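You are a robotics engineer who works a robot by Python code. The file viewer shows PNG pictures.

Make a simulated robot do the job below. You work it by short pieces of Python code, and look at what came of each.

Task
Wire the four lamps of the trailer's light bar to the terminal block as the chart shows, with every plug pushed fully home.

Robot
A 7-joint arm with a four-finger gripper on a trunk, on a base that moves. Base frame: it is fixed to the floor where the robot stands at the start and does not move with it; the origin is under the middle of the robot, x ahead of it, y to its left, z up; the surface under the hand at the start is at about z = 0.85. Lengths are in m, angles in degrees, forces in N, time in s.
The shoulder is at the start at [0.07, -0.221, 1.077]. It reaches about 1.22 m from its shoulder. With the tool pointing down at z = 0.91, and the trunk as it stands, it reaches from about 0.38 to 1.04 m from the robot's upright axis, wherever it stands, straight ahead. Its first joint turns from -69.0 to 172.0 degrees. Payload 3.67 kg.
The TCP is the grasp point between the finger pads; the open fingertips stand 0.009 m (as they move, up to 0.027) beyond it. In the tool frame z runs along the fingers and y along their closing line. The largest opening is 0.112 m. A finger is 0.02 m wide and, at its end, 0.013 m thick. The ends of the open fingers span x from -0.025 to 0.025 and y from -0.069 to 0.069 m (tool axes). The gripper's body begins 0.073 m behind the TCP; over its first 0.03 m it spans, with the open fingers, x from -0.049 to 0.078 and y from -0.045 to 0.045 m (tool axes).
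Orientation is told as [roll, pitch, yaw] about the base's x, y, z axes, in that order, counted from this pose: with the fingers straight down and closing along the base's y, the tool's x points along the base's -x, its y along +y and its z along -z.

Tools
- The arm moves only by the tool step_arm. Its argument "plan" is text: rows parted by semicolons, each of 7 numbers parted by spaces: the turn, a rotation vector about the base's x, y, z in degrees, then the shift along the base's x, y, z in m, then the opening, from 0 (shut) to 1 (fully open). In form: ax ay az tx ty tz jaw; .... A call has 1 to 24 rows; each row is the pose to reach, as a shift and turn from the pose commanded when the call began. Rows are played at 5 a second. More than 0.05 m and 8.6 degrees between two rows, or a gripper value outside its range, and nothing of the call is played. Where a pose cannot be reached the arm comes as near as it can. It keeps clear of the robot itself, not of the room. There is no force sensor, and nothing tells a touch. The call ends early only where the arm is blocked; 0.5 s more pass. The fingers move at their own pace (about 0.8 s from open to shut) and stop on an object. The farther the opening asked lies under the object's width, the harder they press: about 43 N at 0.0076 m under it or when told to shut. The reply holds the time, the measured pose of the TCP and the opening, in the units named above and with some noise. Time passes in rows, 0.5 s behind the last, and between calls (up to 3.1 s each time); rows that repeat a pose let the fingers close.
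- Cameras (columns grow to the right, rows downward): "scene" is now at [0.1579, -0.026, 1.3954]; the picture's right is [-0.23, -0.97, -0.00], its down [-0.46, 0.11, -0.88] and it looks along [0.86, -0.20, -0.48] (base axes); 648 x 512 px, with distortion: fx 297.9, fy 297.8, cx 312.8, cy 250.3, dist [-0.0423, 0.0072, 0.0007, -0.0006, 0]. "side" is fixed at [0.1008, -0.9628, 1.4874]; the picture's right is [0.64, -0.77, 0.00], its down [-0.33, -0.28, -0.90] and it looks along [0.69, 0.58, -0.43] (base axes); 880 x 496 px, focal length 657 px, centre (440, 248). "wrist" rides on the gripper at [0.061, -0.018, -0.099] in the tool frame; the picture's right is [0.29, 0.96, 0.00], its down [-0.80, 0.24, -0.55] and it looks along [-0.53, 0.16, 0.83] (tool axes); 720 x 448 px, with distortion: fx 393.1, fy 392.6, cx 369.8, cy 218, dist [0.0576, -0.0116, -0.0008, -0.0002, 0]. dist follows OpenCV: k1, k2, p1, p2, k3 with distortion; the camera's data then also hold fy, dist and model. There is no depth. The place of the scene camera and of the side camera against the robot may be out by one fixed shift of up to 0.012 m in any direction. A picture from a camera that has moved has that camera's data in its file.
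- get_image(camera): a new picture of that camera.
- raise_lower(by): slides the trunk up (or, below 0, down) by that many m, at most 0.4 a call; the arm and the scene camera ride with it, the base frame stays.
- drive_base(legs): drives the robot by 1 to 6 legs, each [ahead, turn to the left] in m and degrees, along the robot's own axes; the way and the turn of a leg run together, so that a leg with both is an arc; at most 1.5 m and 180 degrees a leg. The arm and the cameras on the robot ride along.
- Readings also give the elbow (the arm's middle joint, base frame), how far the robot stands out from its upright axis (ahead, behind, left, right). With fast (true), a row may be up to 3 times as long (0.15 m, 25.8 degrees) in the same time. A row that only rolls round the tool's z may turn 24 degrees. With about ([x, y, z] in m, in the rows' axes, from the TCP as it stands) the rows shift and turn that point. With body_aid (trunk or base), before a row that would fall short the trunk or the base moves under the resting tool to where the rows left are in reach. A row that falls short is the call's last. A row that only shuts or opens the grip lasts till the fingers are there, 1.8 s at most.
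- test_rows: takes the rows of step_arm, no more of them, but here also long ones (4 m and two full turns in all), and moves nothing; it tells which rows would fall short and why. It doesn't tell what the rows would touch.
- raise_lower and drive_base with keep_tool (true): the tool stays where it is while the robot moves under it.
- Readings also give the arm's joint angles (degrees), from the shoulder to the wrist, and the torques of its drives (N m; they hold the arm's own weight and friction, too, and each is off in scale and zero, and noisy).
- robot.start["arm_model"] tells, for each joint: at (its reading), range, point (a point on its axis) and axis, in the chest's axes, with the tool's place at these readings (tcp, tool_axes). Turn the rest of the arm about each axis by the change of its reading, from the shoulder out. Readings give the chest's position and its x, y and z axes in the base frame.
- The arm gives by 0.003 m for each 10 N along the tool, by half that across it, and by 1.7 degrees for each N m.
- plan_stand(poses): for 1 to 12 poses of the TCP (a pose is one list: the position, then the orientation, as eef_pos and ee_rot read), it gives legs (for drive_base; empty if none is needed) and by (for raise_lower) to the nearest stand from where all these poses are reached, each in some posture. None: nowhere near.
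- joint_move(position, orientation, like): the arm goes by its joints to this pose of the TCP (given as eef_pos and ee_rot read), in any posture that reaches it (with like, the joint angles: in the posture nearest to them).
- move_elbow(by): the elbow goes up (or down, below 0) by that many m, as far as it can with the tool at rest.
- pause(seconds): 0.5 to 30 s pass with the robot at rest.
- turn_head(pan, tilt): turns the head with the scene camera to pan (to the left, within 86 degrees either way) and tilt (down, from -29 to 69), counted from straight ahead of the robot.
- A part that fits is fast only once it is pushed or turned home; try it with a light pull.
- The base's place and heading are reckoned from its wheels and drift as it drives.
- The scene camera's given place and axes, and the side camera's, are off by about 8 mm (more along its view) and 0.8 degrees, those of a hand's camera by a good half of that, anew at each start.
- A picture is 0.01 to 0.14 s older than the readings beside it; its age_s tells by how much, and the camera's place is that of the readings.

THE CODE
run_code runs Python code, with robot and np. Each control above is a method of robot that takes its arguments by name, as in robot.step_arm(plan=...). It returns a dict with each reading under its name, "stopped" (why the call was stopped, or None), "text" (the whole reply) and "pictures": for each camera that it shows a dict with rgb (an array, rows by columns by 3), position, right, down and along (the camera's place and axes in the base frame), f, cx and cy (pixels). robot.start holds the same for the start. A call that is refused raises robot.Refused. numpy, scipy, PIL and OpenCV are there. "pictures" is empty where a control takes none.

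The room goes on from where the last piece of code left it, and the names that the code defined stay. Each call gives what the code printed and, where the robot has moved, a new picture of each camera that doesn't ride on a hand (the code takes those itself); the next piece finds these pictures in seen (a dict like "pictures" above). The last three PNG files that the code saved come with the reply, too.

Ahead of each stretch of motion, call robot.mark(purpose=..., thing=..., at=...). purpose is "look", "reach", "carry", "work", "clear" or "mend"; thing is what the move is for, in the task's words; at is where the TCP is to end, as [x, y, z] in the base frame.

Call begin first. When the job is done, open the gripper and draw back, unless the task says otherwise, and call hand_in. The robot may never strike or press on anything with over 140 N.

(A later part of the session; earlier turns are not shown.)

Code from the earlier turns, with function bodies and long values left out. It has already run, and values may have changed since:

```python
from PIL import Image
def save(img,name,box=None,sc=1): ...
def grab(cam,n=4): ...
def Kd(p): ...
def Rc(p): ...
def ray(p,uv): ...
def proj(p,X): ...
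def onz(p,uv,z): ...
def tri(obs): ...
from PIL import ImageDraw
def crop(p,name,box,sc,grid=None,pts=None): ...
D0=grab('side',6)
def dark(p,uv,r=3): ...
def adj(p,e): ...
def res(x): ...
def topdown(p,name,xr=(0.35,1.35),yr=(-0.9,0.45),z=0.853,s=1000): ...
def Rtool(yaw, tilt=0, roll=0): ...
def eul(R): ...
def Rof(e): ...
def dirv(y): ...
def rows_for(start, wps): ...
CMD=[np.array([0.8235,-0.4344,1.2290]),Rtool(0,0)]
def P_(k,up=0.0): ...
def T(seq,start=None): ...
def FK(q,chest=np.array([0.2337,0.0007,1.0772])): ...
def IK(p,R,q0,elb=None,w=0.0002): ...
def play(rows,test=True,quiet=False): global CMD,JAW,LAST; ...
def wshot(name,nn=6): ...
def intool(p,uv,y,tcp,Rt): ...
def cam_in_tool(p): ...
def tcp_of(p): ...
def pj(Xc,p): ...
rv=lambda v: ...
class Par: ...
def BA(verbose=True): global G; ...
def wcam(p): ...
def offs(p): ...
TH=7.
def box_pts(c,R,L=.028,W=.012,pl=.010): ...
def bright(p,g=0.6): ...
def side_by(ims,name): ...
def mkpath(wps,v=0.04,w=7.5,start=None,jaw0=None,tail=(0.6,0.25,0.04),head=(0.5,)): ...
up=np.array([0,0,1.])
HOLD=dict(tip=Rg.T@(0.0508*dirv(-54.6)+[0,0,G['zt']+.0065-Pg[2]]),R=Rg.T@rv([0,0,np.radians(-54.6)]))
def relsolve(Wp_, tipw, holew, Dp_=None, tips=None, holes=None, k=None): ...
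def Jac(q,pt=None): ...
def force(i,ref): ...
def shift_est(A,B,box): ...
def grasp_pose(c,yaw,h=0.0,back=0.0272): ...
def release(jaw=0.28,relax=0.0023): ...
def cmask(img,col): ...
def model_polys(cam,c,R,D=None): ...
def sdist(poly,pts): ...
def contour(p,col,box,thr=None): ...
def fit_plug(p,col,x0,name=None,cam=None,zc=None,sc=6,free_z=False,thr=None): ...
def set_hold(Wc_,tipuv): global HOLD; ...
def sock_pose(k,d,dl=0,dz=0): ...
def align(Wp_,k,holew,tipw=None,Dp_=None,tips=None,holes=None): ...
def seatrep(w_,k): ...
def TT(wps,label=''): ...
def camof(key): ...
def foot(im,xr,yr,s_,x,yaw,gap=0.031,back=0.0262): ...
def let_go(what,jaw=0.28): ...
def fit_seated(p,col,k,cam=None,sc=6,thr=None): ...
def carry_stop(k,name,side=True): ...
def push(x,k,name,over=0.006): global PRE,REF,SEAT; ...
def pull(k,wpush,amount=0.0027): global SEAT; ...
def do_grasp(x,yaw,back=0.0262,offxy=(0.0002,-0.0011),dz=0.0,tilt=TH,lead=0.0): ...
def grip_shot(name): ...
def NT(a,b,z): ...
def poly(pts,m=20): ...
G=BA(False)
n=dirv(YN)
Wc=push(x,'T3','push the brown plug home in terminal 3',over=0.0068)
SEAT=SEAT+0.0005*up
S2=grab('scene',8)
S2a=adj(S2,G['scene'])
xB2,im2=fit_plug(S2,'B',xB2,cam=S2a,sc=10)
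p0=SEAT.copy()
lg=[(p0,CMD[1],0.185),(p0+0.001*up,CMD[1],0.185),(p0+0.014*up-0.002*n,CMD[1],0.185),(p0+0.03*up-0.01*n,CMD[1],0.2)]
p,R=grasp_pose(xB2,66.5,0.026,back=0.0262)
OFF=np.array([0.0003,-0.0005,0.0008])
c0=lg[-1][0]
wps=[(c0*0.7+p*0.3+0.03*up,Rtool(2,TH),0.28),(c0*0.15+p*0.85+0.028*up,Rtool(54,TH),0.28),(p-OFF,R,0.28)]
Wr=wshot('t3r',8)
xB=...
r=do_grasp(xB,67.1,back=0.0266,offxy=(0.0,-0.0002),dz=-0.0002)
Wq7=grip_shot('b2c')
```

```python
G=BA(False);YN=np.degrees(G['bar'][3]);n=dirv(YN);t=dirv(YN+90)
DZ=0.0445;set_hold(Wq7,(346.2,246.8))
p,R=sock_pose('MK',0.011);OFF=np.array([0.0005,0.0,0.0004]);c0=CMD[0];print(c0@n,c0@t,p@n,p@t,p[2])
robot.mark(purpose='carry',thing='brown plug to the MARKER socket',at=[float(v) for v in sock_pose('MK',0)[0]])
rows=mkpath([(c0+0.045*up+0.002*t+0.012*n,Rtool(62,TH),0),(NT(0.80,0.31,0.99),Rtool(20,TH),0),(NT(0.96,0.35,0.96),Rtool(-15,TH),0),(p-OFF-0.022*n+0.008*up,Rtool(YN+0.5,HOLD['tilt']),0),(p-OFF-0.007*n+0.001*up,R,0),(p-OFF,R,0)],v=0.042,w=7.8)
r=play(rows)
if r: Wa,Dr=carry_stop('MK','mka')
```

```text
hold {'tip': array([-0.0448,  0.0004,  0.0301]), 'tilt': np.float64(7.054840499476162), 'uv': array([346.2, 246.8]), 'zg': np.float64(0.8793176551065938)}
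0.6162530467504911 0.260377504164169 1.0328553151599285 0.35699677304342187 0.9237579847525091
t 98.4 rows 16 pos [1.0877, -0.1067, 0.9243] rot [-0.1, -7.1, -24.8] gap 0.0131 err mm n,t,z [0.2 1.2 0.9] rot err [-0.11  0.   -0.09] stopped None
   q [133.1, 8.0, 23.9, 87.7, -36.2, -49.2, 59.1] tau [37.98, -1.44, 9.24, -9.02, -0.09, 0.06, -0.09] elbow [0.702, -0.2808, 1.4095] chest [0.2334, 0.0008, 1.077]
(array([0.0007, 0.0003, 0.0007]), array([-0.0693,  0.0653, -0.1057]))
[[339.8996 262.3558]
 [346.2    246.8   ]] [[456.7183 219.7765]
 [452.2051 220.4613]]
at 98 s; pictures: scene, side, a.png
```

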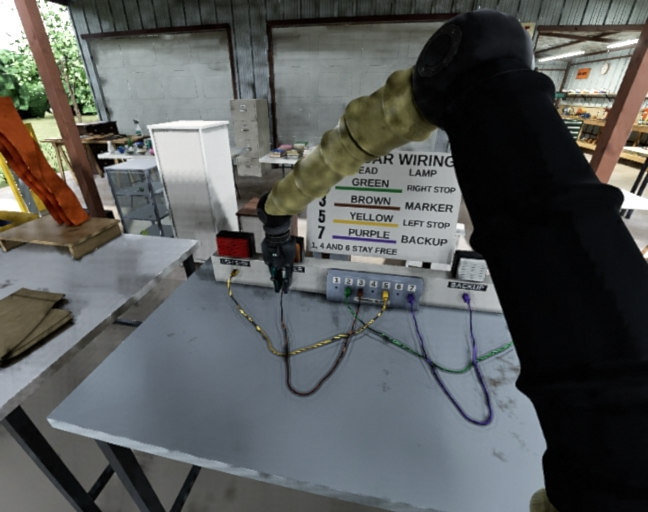

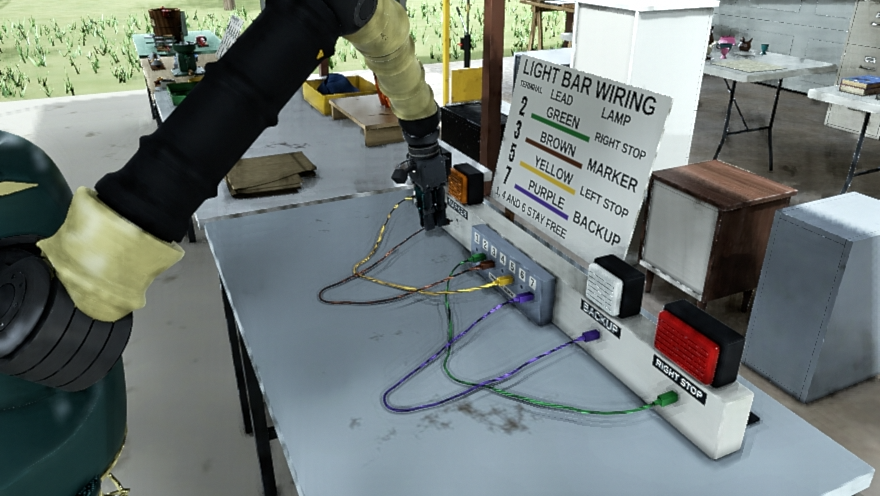

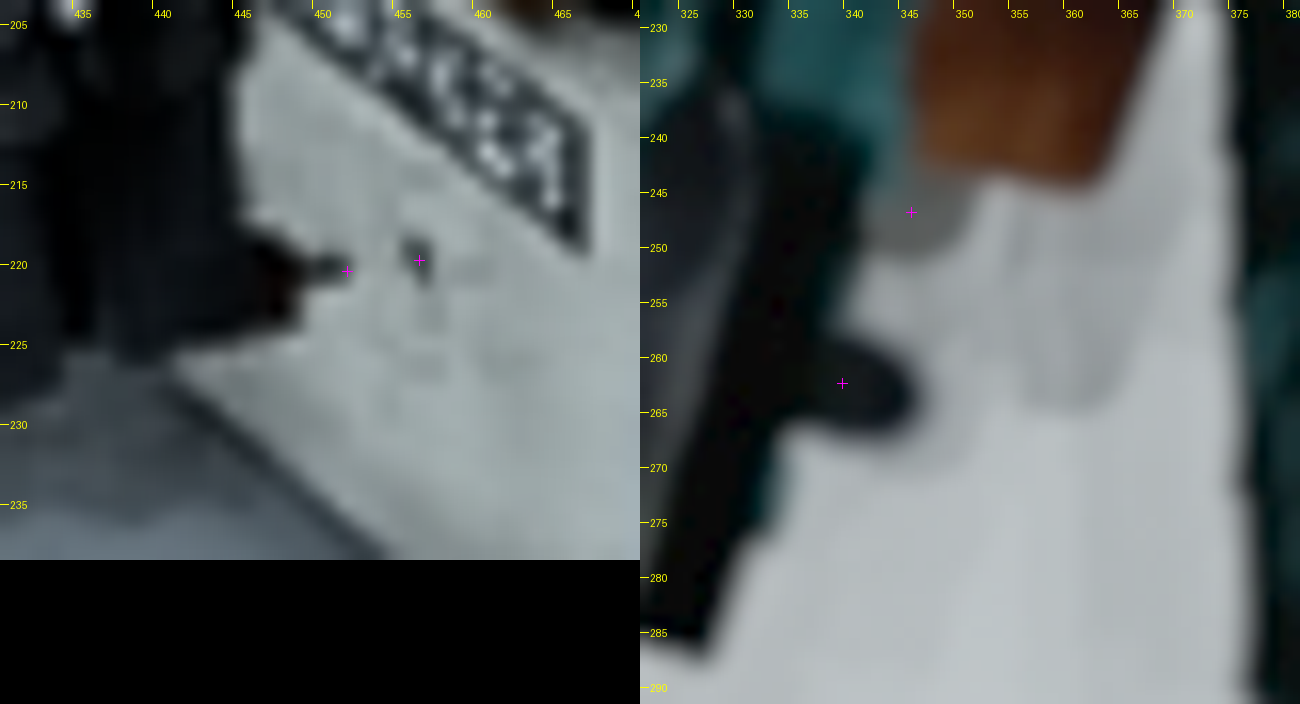

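```python
x=align(Wa,'MK',(340.3,262.4),(345.7,246.6),Dr,(451.6,220.3),(456.65,219.75))
Wc=push(x,'MK','push the brown plug home in MARKER',over=0.0065)
```

```text
prior [10.95 -0.26 -0.32] -> hole minus tip centre (n,t,z) mm [11.42  0.19 -0.68] res [ 0.5  0.2 -0.5 -0.2  0.1 -1.1 -0.2]
t 99.8 rows 7 pos [1.1063, -0.1139, 0.9232] rot [0.0, -6.3, -24.8] gap 0.0131 err mm n,t,z [-5.5  2.3  0.5] rot err [ 0.32  0.69 -0.07] stopped None
   q [131.2, 8.5, 24.1, 83.9, -35.3, -51.3, 56.7] tau [41.04, 3.4, 2.05, -14.94, -3.57, 2.22, -0.02] elbow [0.7123, -0.2853, 1.3926] chest [0.2329, 0.0015, 1.0777]
force [19.3 -2.  -2.8]
socket minus tip centre [-8.4 -1.5  1.1] (seated: -7.5)
at 100 s; pictures: scene, side, a.png
```

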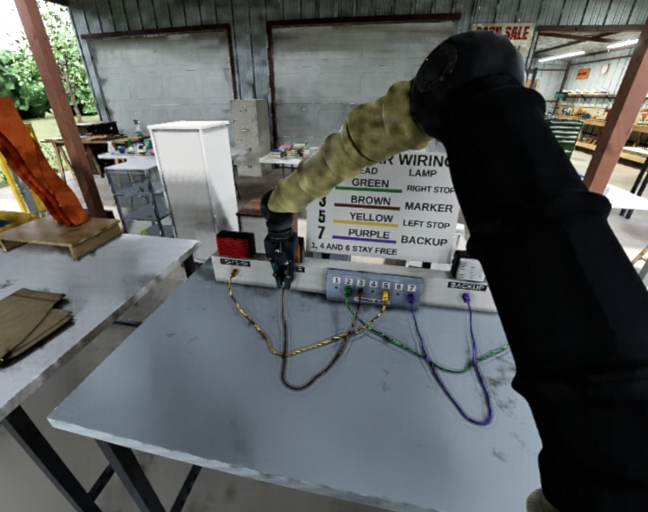

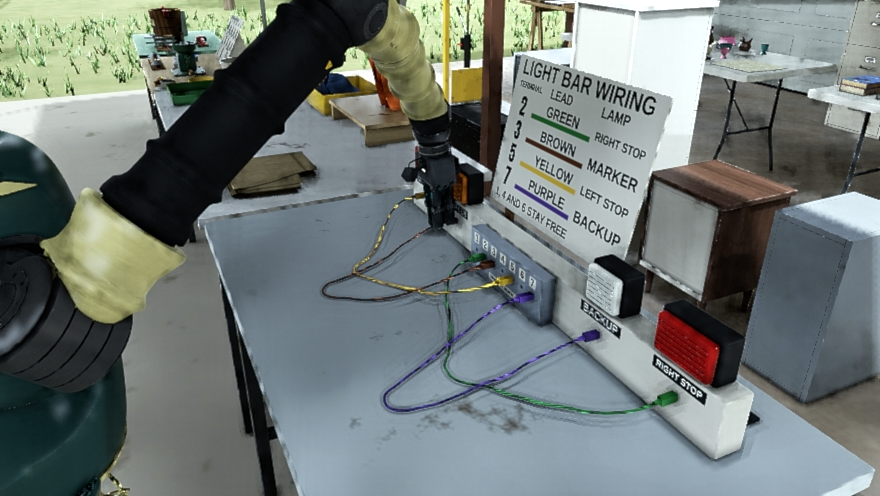

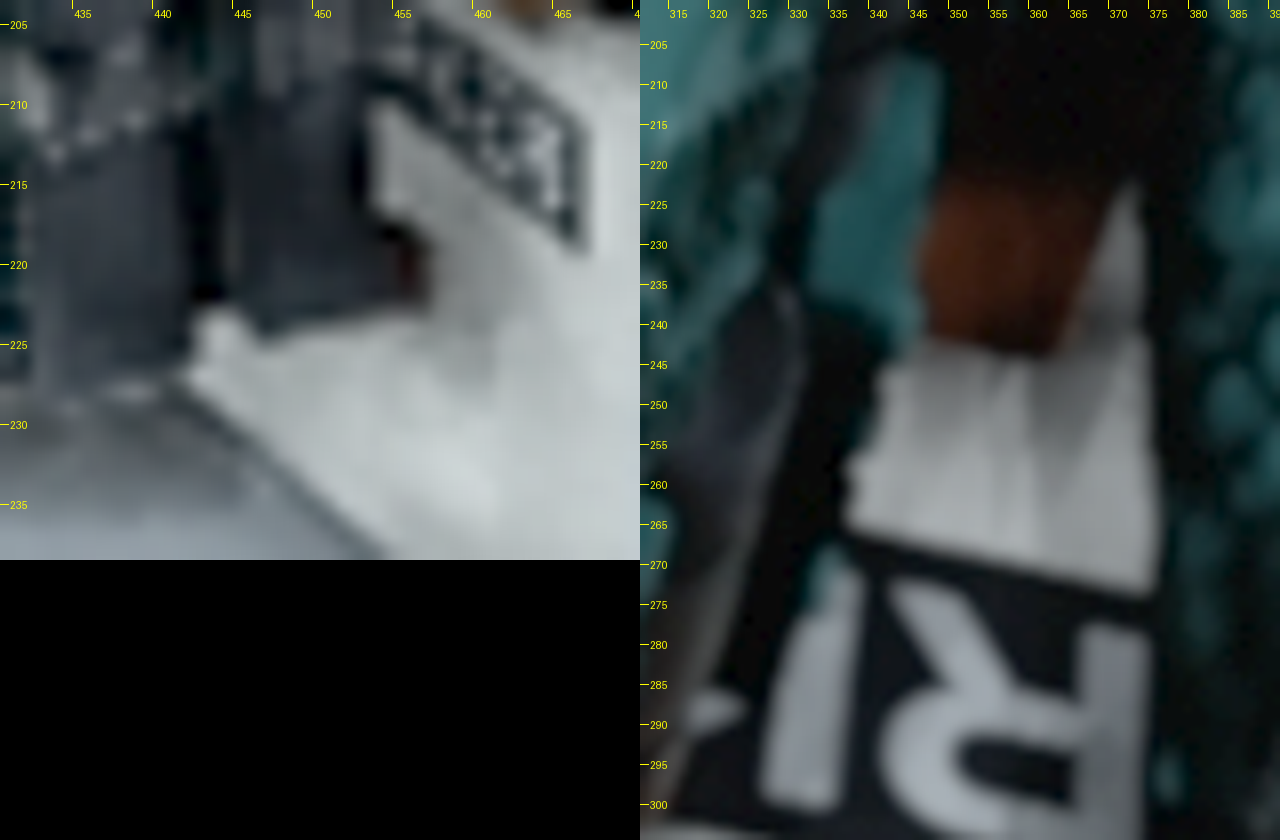

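```python
SEAT=SEAT+0.0008*t
Wf=pull('MK',Wc,0.0028)
```

```text
t 100.5 rows 3 pos [1.1053, -0.1156, 0.9242] rot [0.2, -7.2, -24.9] gap 0.0131 err mm n,t,z [ 3.  -0.5  1.5] rot err [ 0.12 -0.22 -0.15] stopped None
   q [131.9, 8.0, 23.6, 84.9, -35.8, -50.0, 57.5] tau [38.4, -3.65, 11.77, -7.1, 1.11, -0.78, 0.0] elbow [0.707, -0.2808, 1.3965] chest [0.2342, 0.0019, 1.078]
force [-7.5  0.2  2.5]
socket minus tip centre [-8.3 -0.6 -0.2] (seated: -7.5)
face shift px (array([-0.19,  0.72]), 0.997) plug shift (array([0.03, 0.09]), 0.998)
at 101 s; pictures: scene, side, a.png
```

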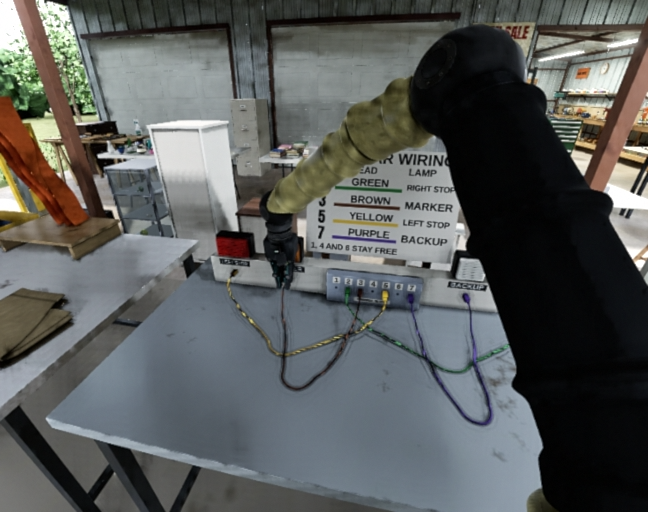

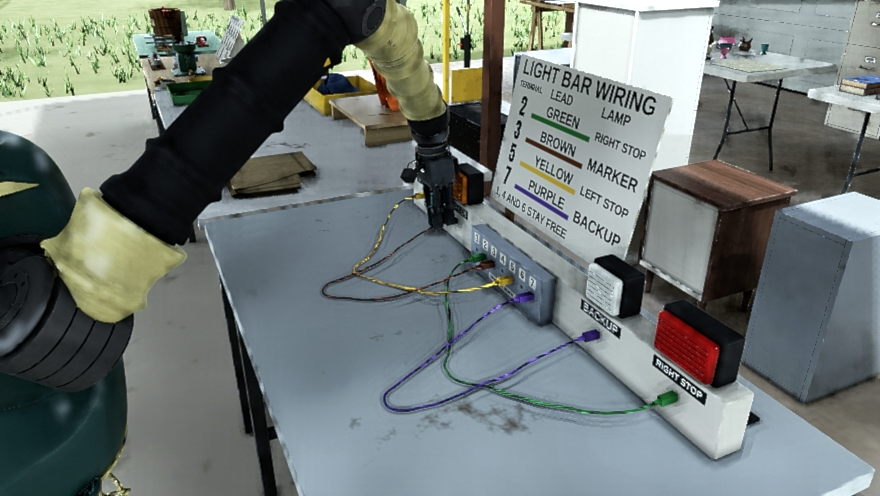

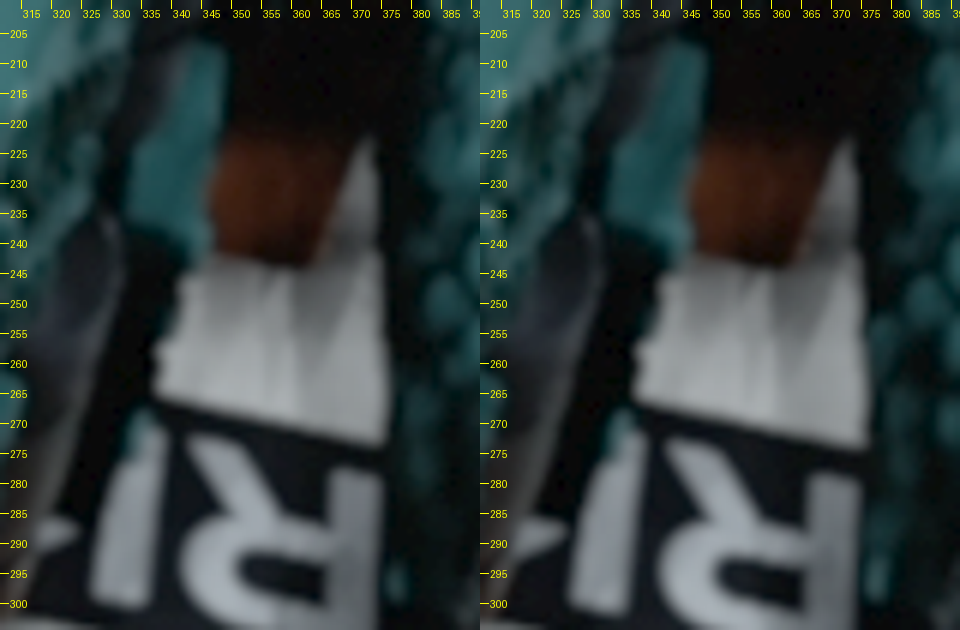

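```python
lg=let_go('brown plug in MARKER');c0=lg[-1][0]
end=NT(0.90,0.11,1.06)
robot.mark(purpose='clear',thing='light bar and leads, job done',at=[float(v) for v in end])
rows=lg+mkpath([(NT(0.985,0.31,1.01),Rtool(YN,TH),0.7),(end,Rtool(YN,TH),1.0)],v=0.042,start=(c0,CMD[1]),jaw0=0.28,head=(0.7,))
r=play(rows)
We=wshot('end',8);S3=grab('scene',8);D3=grab('side',10)
crop(bright(We,0.8),'a.png',(180,60,580,340),3.5,20)
crop(D3,'b.png',(390,170,720,430),4.5,20)
Da=adj(D3,G['side'])
ims=[]
for k,c in [('LS','Y'),('MK','B'),('T2','G'),('T3','B'),('T5','Y'),('T7','P'),('BK','P'),('RS','G')]:
    S=G['sock'][k];uv=proj(Da,S)[0].astype(int);box=(uv[0]-26,uv[1]-12,uv[0]+10,uv[1]+16);sc=11
    im=crop(bright(D3,0.8),None,box,sc);dr=ImageDraw.Draw(im)
    q=[((u-box[0]+.5)*sc,(v-box[1]+.5)*sc) for u,v in model_polys(Da,S-0.014*n,rv([0,0,np.radians(YN)]))[0]];dr.line(q+q[:1],fill=(255,0,255));dr.text((4,4),k,fill='red');ims.append(im)
o=Image.new('RGB',(ims[0].width*4,ims[0].height*2))
for i,im in enumerate(ims): o.paste(im,((i%4)*im.width,(i//4)*im.height))
o.save('c.png')
```

```text
t 103.8 rows 15 pos [0.8648, -0.2752, 1.0587] rot [0.1, -7.0, -25.0] gap 0.1119 err mm n,t,z [ 0.6  1.7 -1.3] rot err [ 0.09 -0.04 -0.26] stopped None
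   q [164.7, 25.1, 12.6, 118.4, -40.6, -51.5, 56.1] tau [21.43, -17.61, 11.02, -8.96, -0.06, -0.01, -0.04] elbow [0.4591, -0.4327, 1.5246] chest [0.2341, 0.0014, 1.0763]
at 104 s; pictures: scene, side, a.png, b.png, c.png
```

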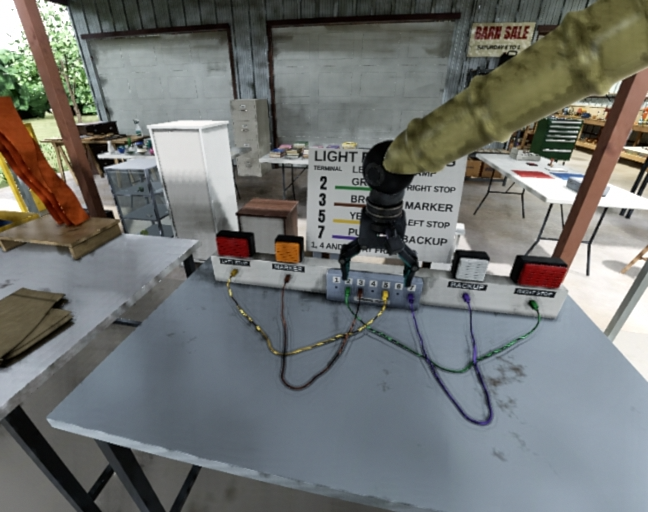

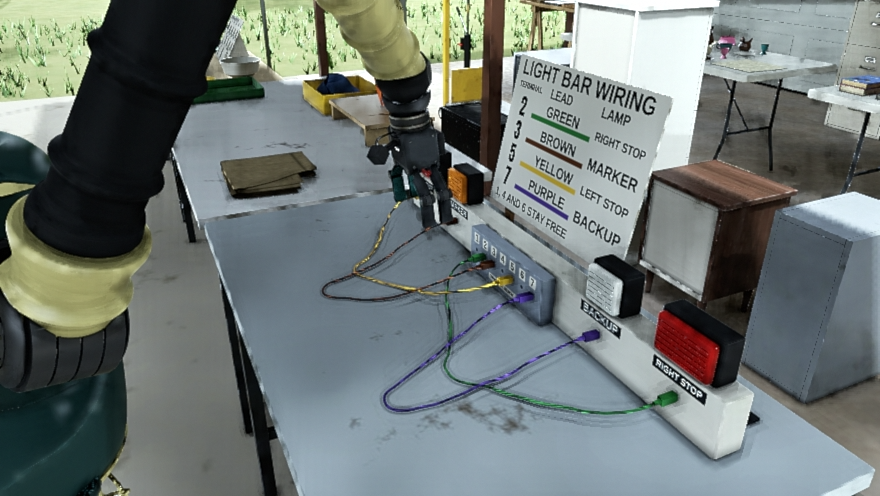

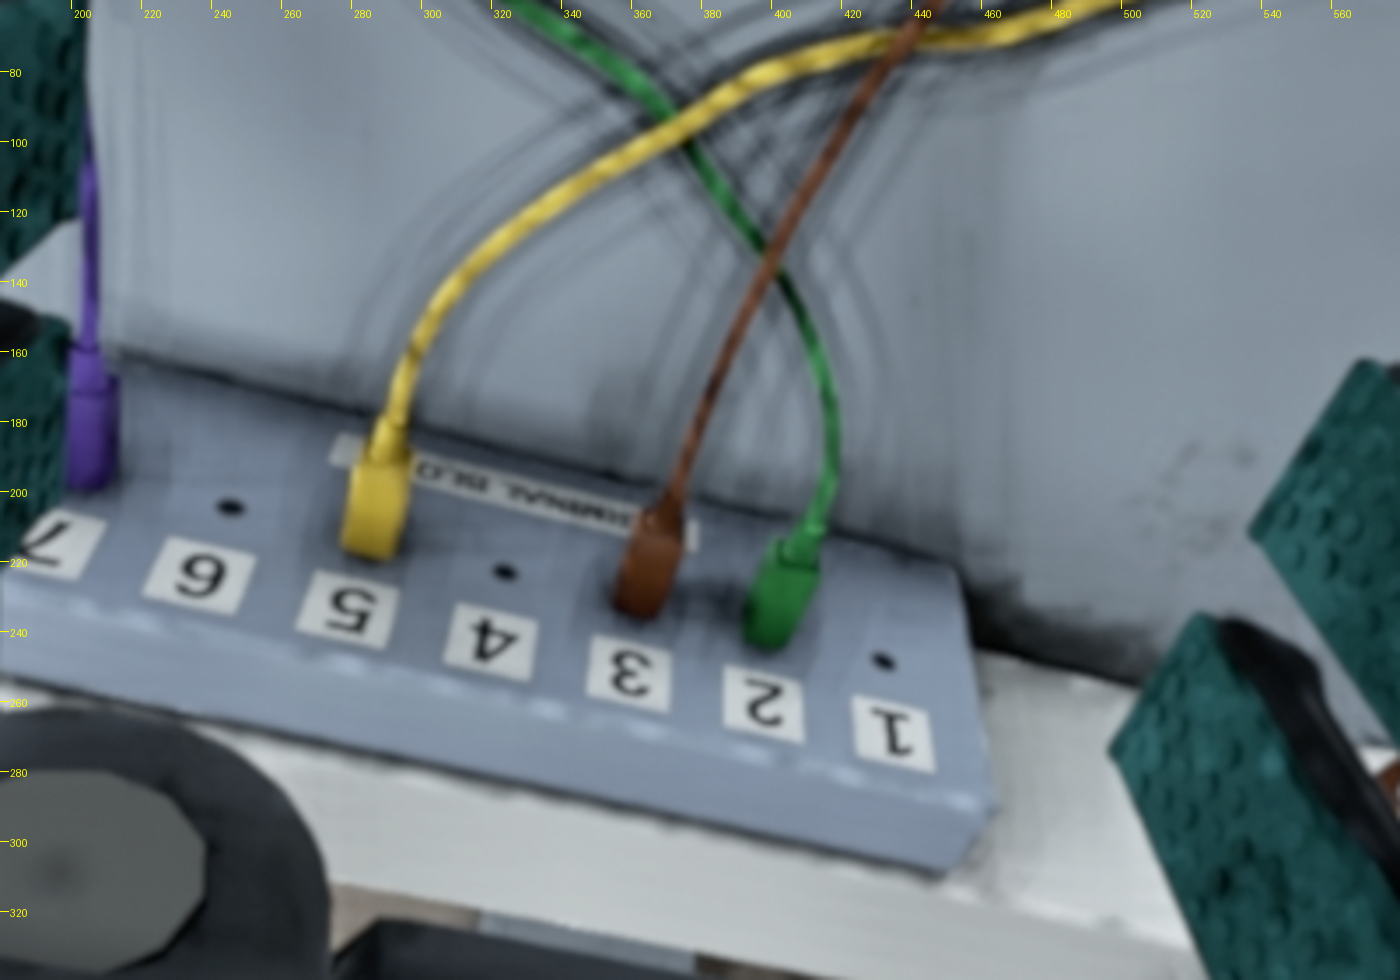

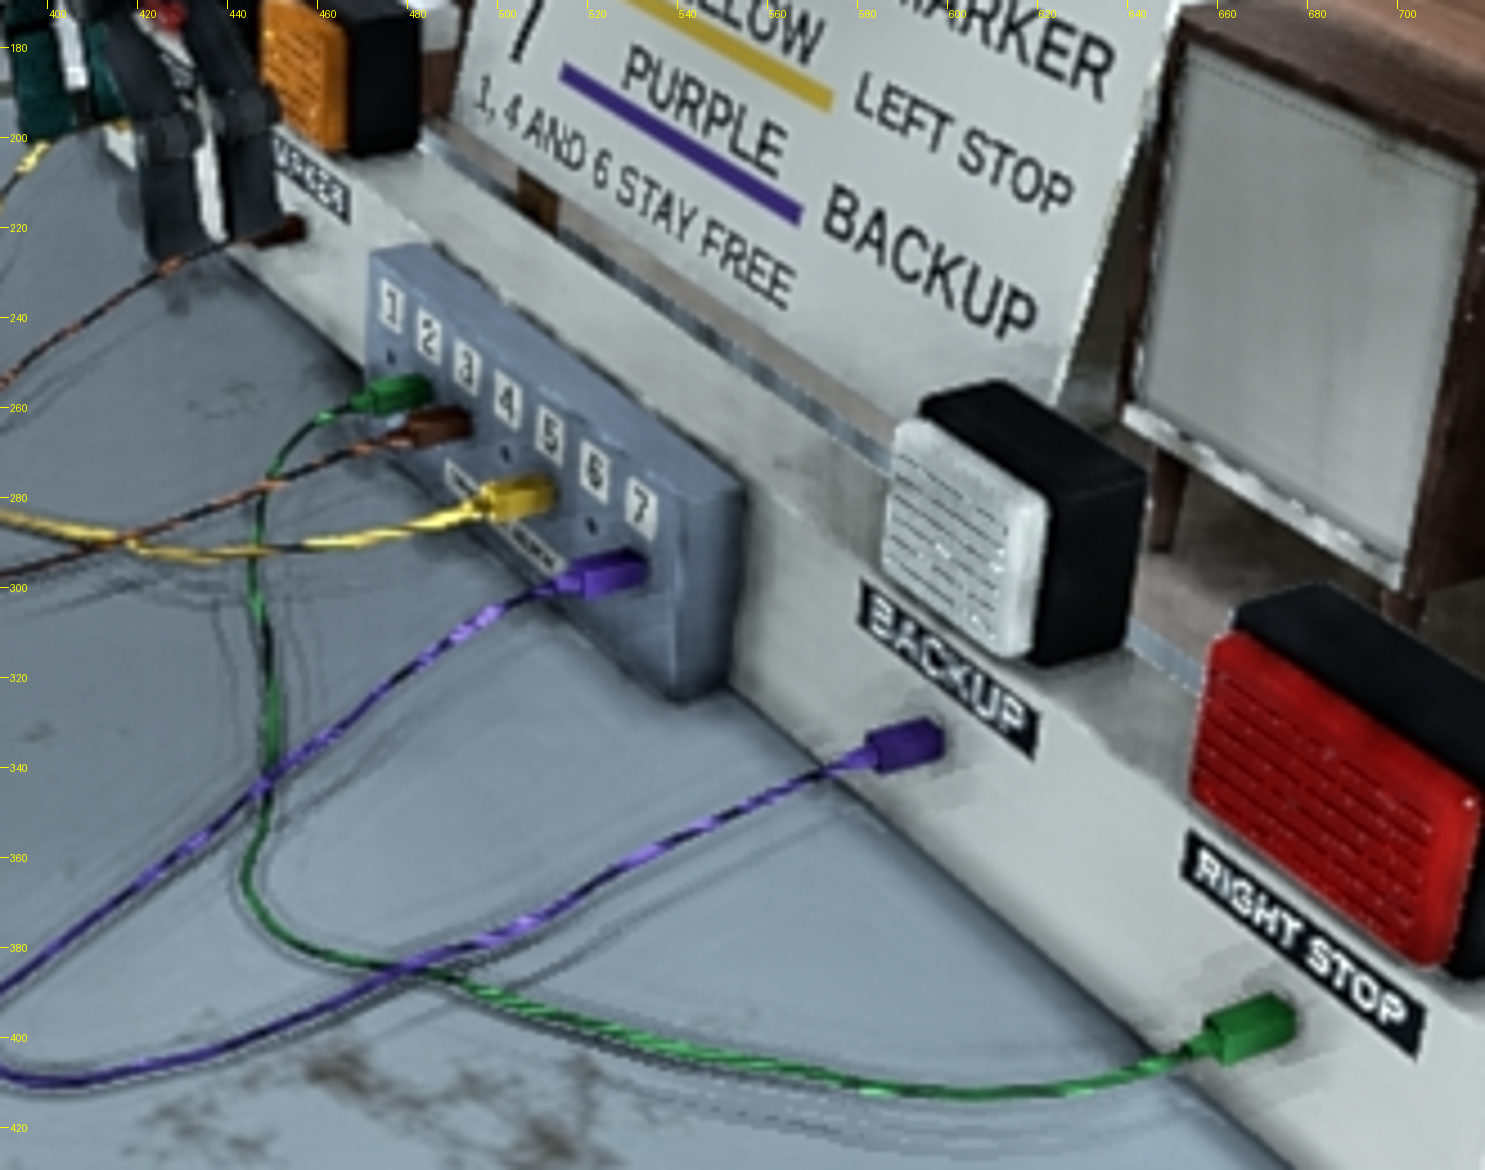

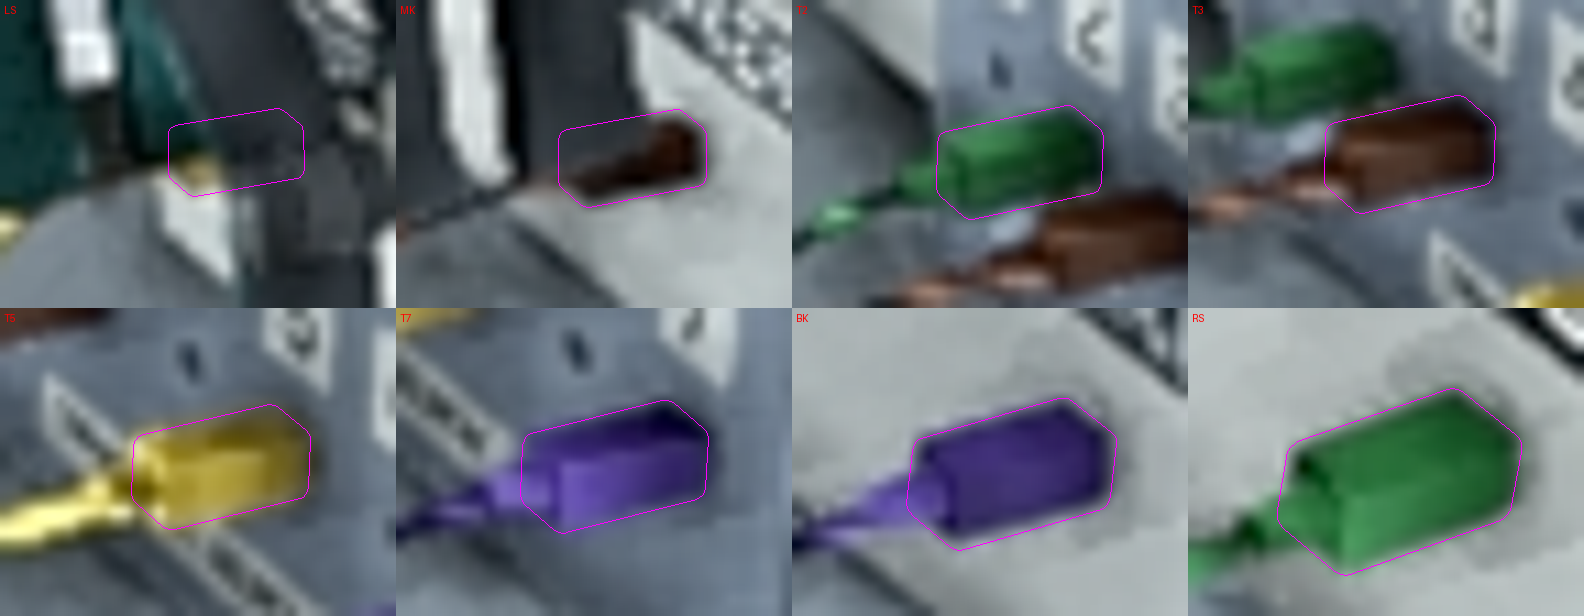

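```python
Sa=adj(S3,G['scene']);ims=[]
for k in ['LS','MK','BK','RS']:
    S=G['sock'][k];uv=proj(Sa,S)[0].astype(int);box=(uv[0]-20,uv[1]-16,uv[0]+20,uv[1]+20);sc=10
    im=crop(bright(S3,0.8),None,box,sc);dr=ImageDraw.Draw(im)
    q=[((u-box[0]+.5)*sc,(v-box[1]+.5)*sc) for u,v in model_polys(Sa,S-0.014*n,rv([0,0,np.radians(YN)]))[0]];dr.line(q+q[:1],fill=(255,0,255));ims.append(im)
side_by(ims,'a.png')
print('bar shift in side view, px:',shift_est(D0,D3,(640,295,760,385)),'chart',shift_est(D0,D3,(520,70,660,230)))
```

```text
bar shift in side view, px: (array([0.01, 0.01]), 0.998) chart (array([0.01, 0.  ]), 0.991)
at 104 s; pictures: a.png
```

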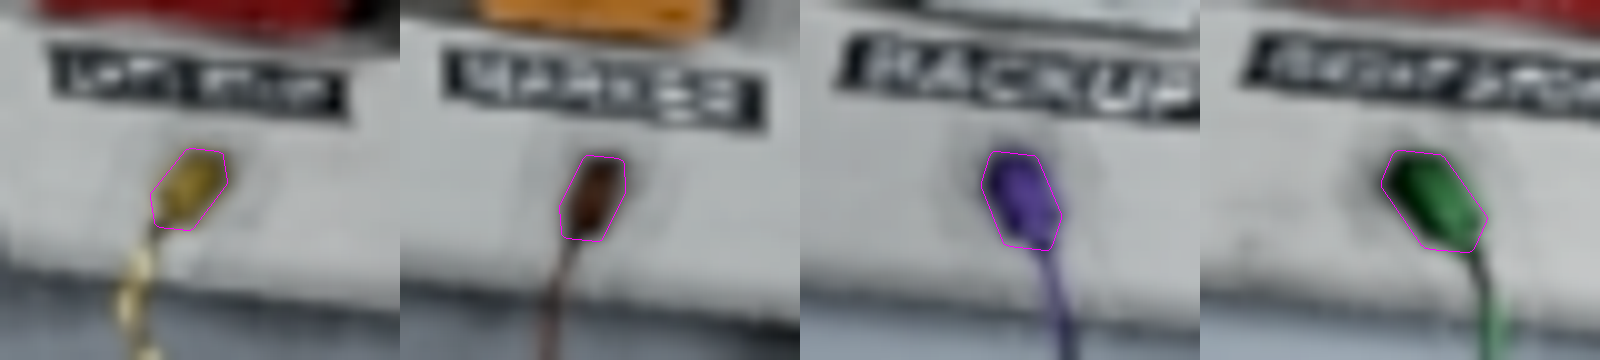

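Request:
hand_in()

```text
Handed in.
```

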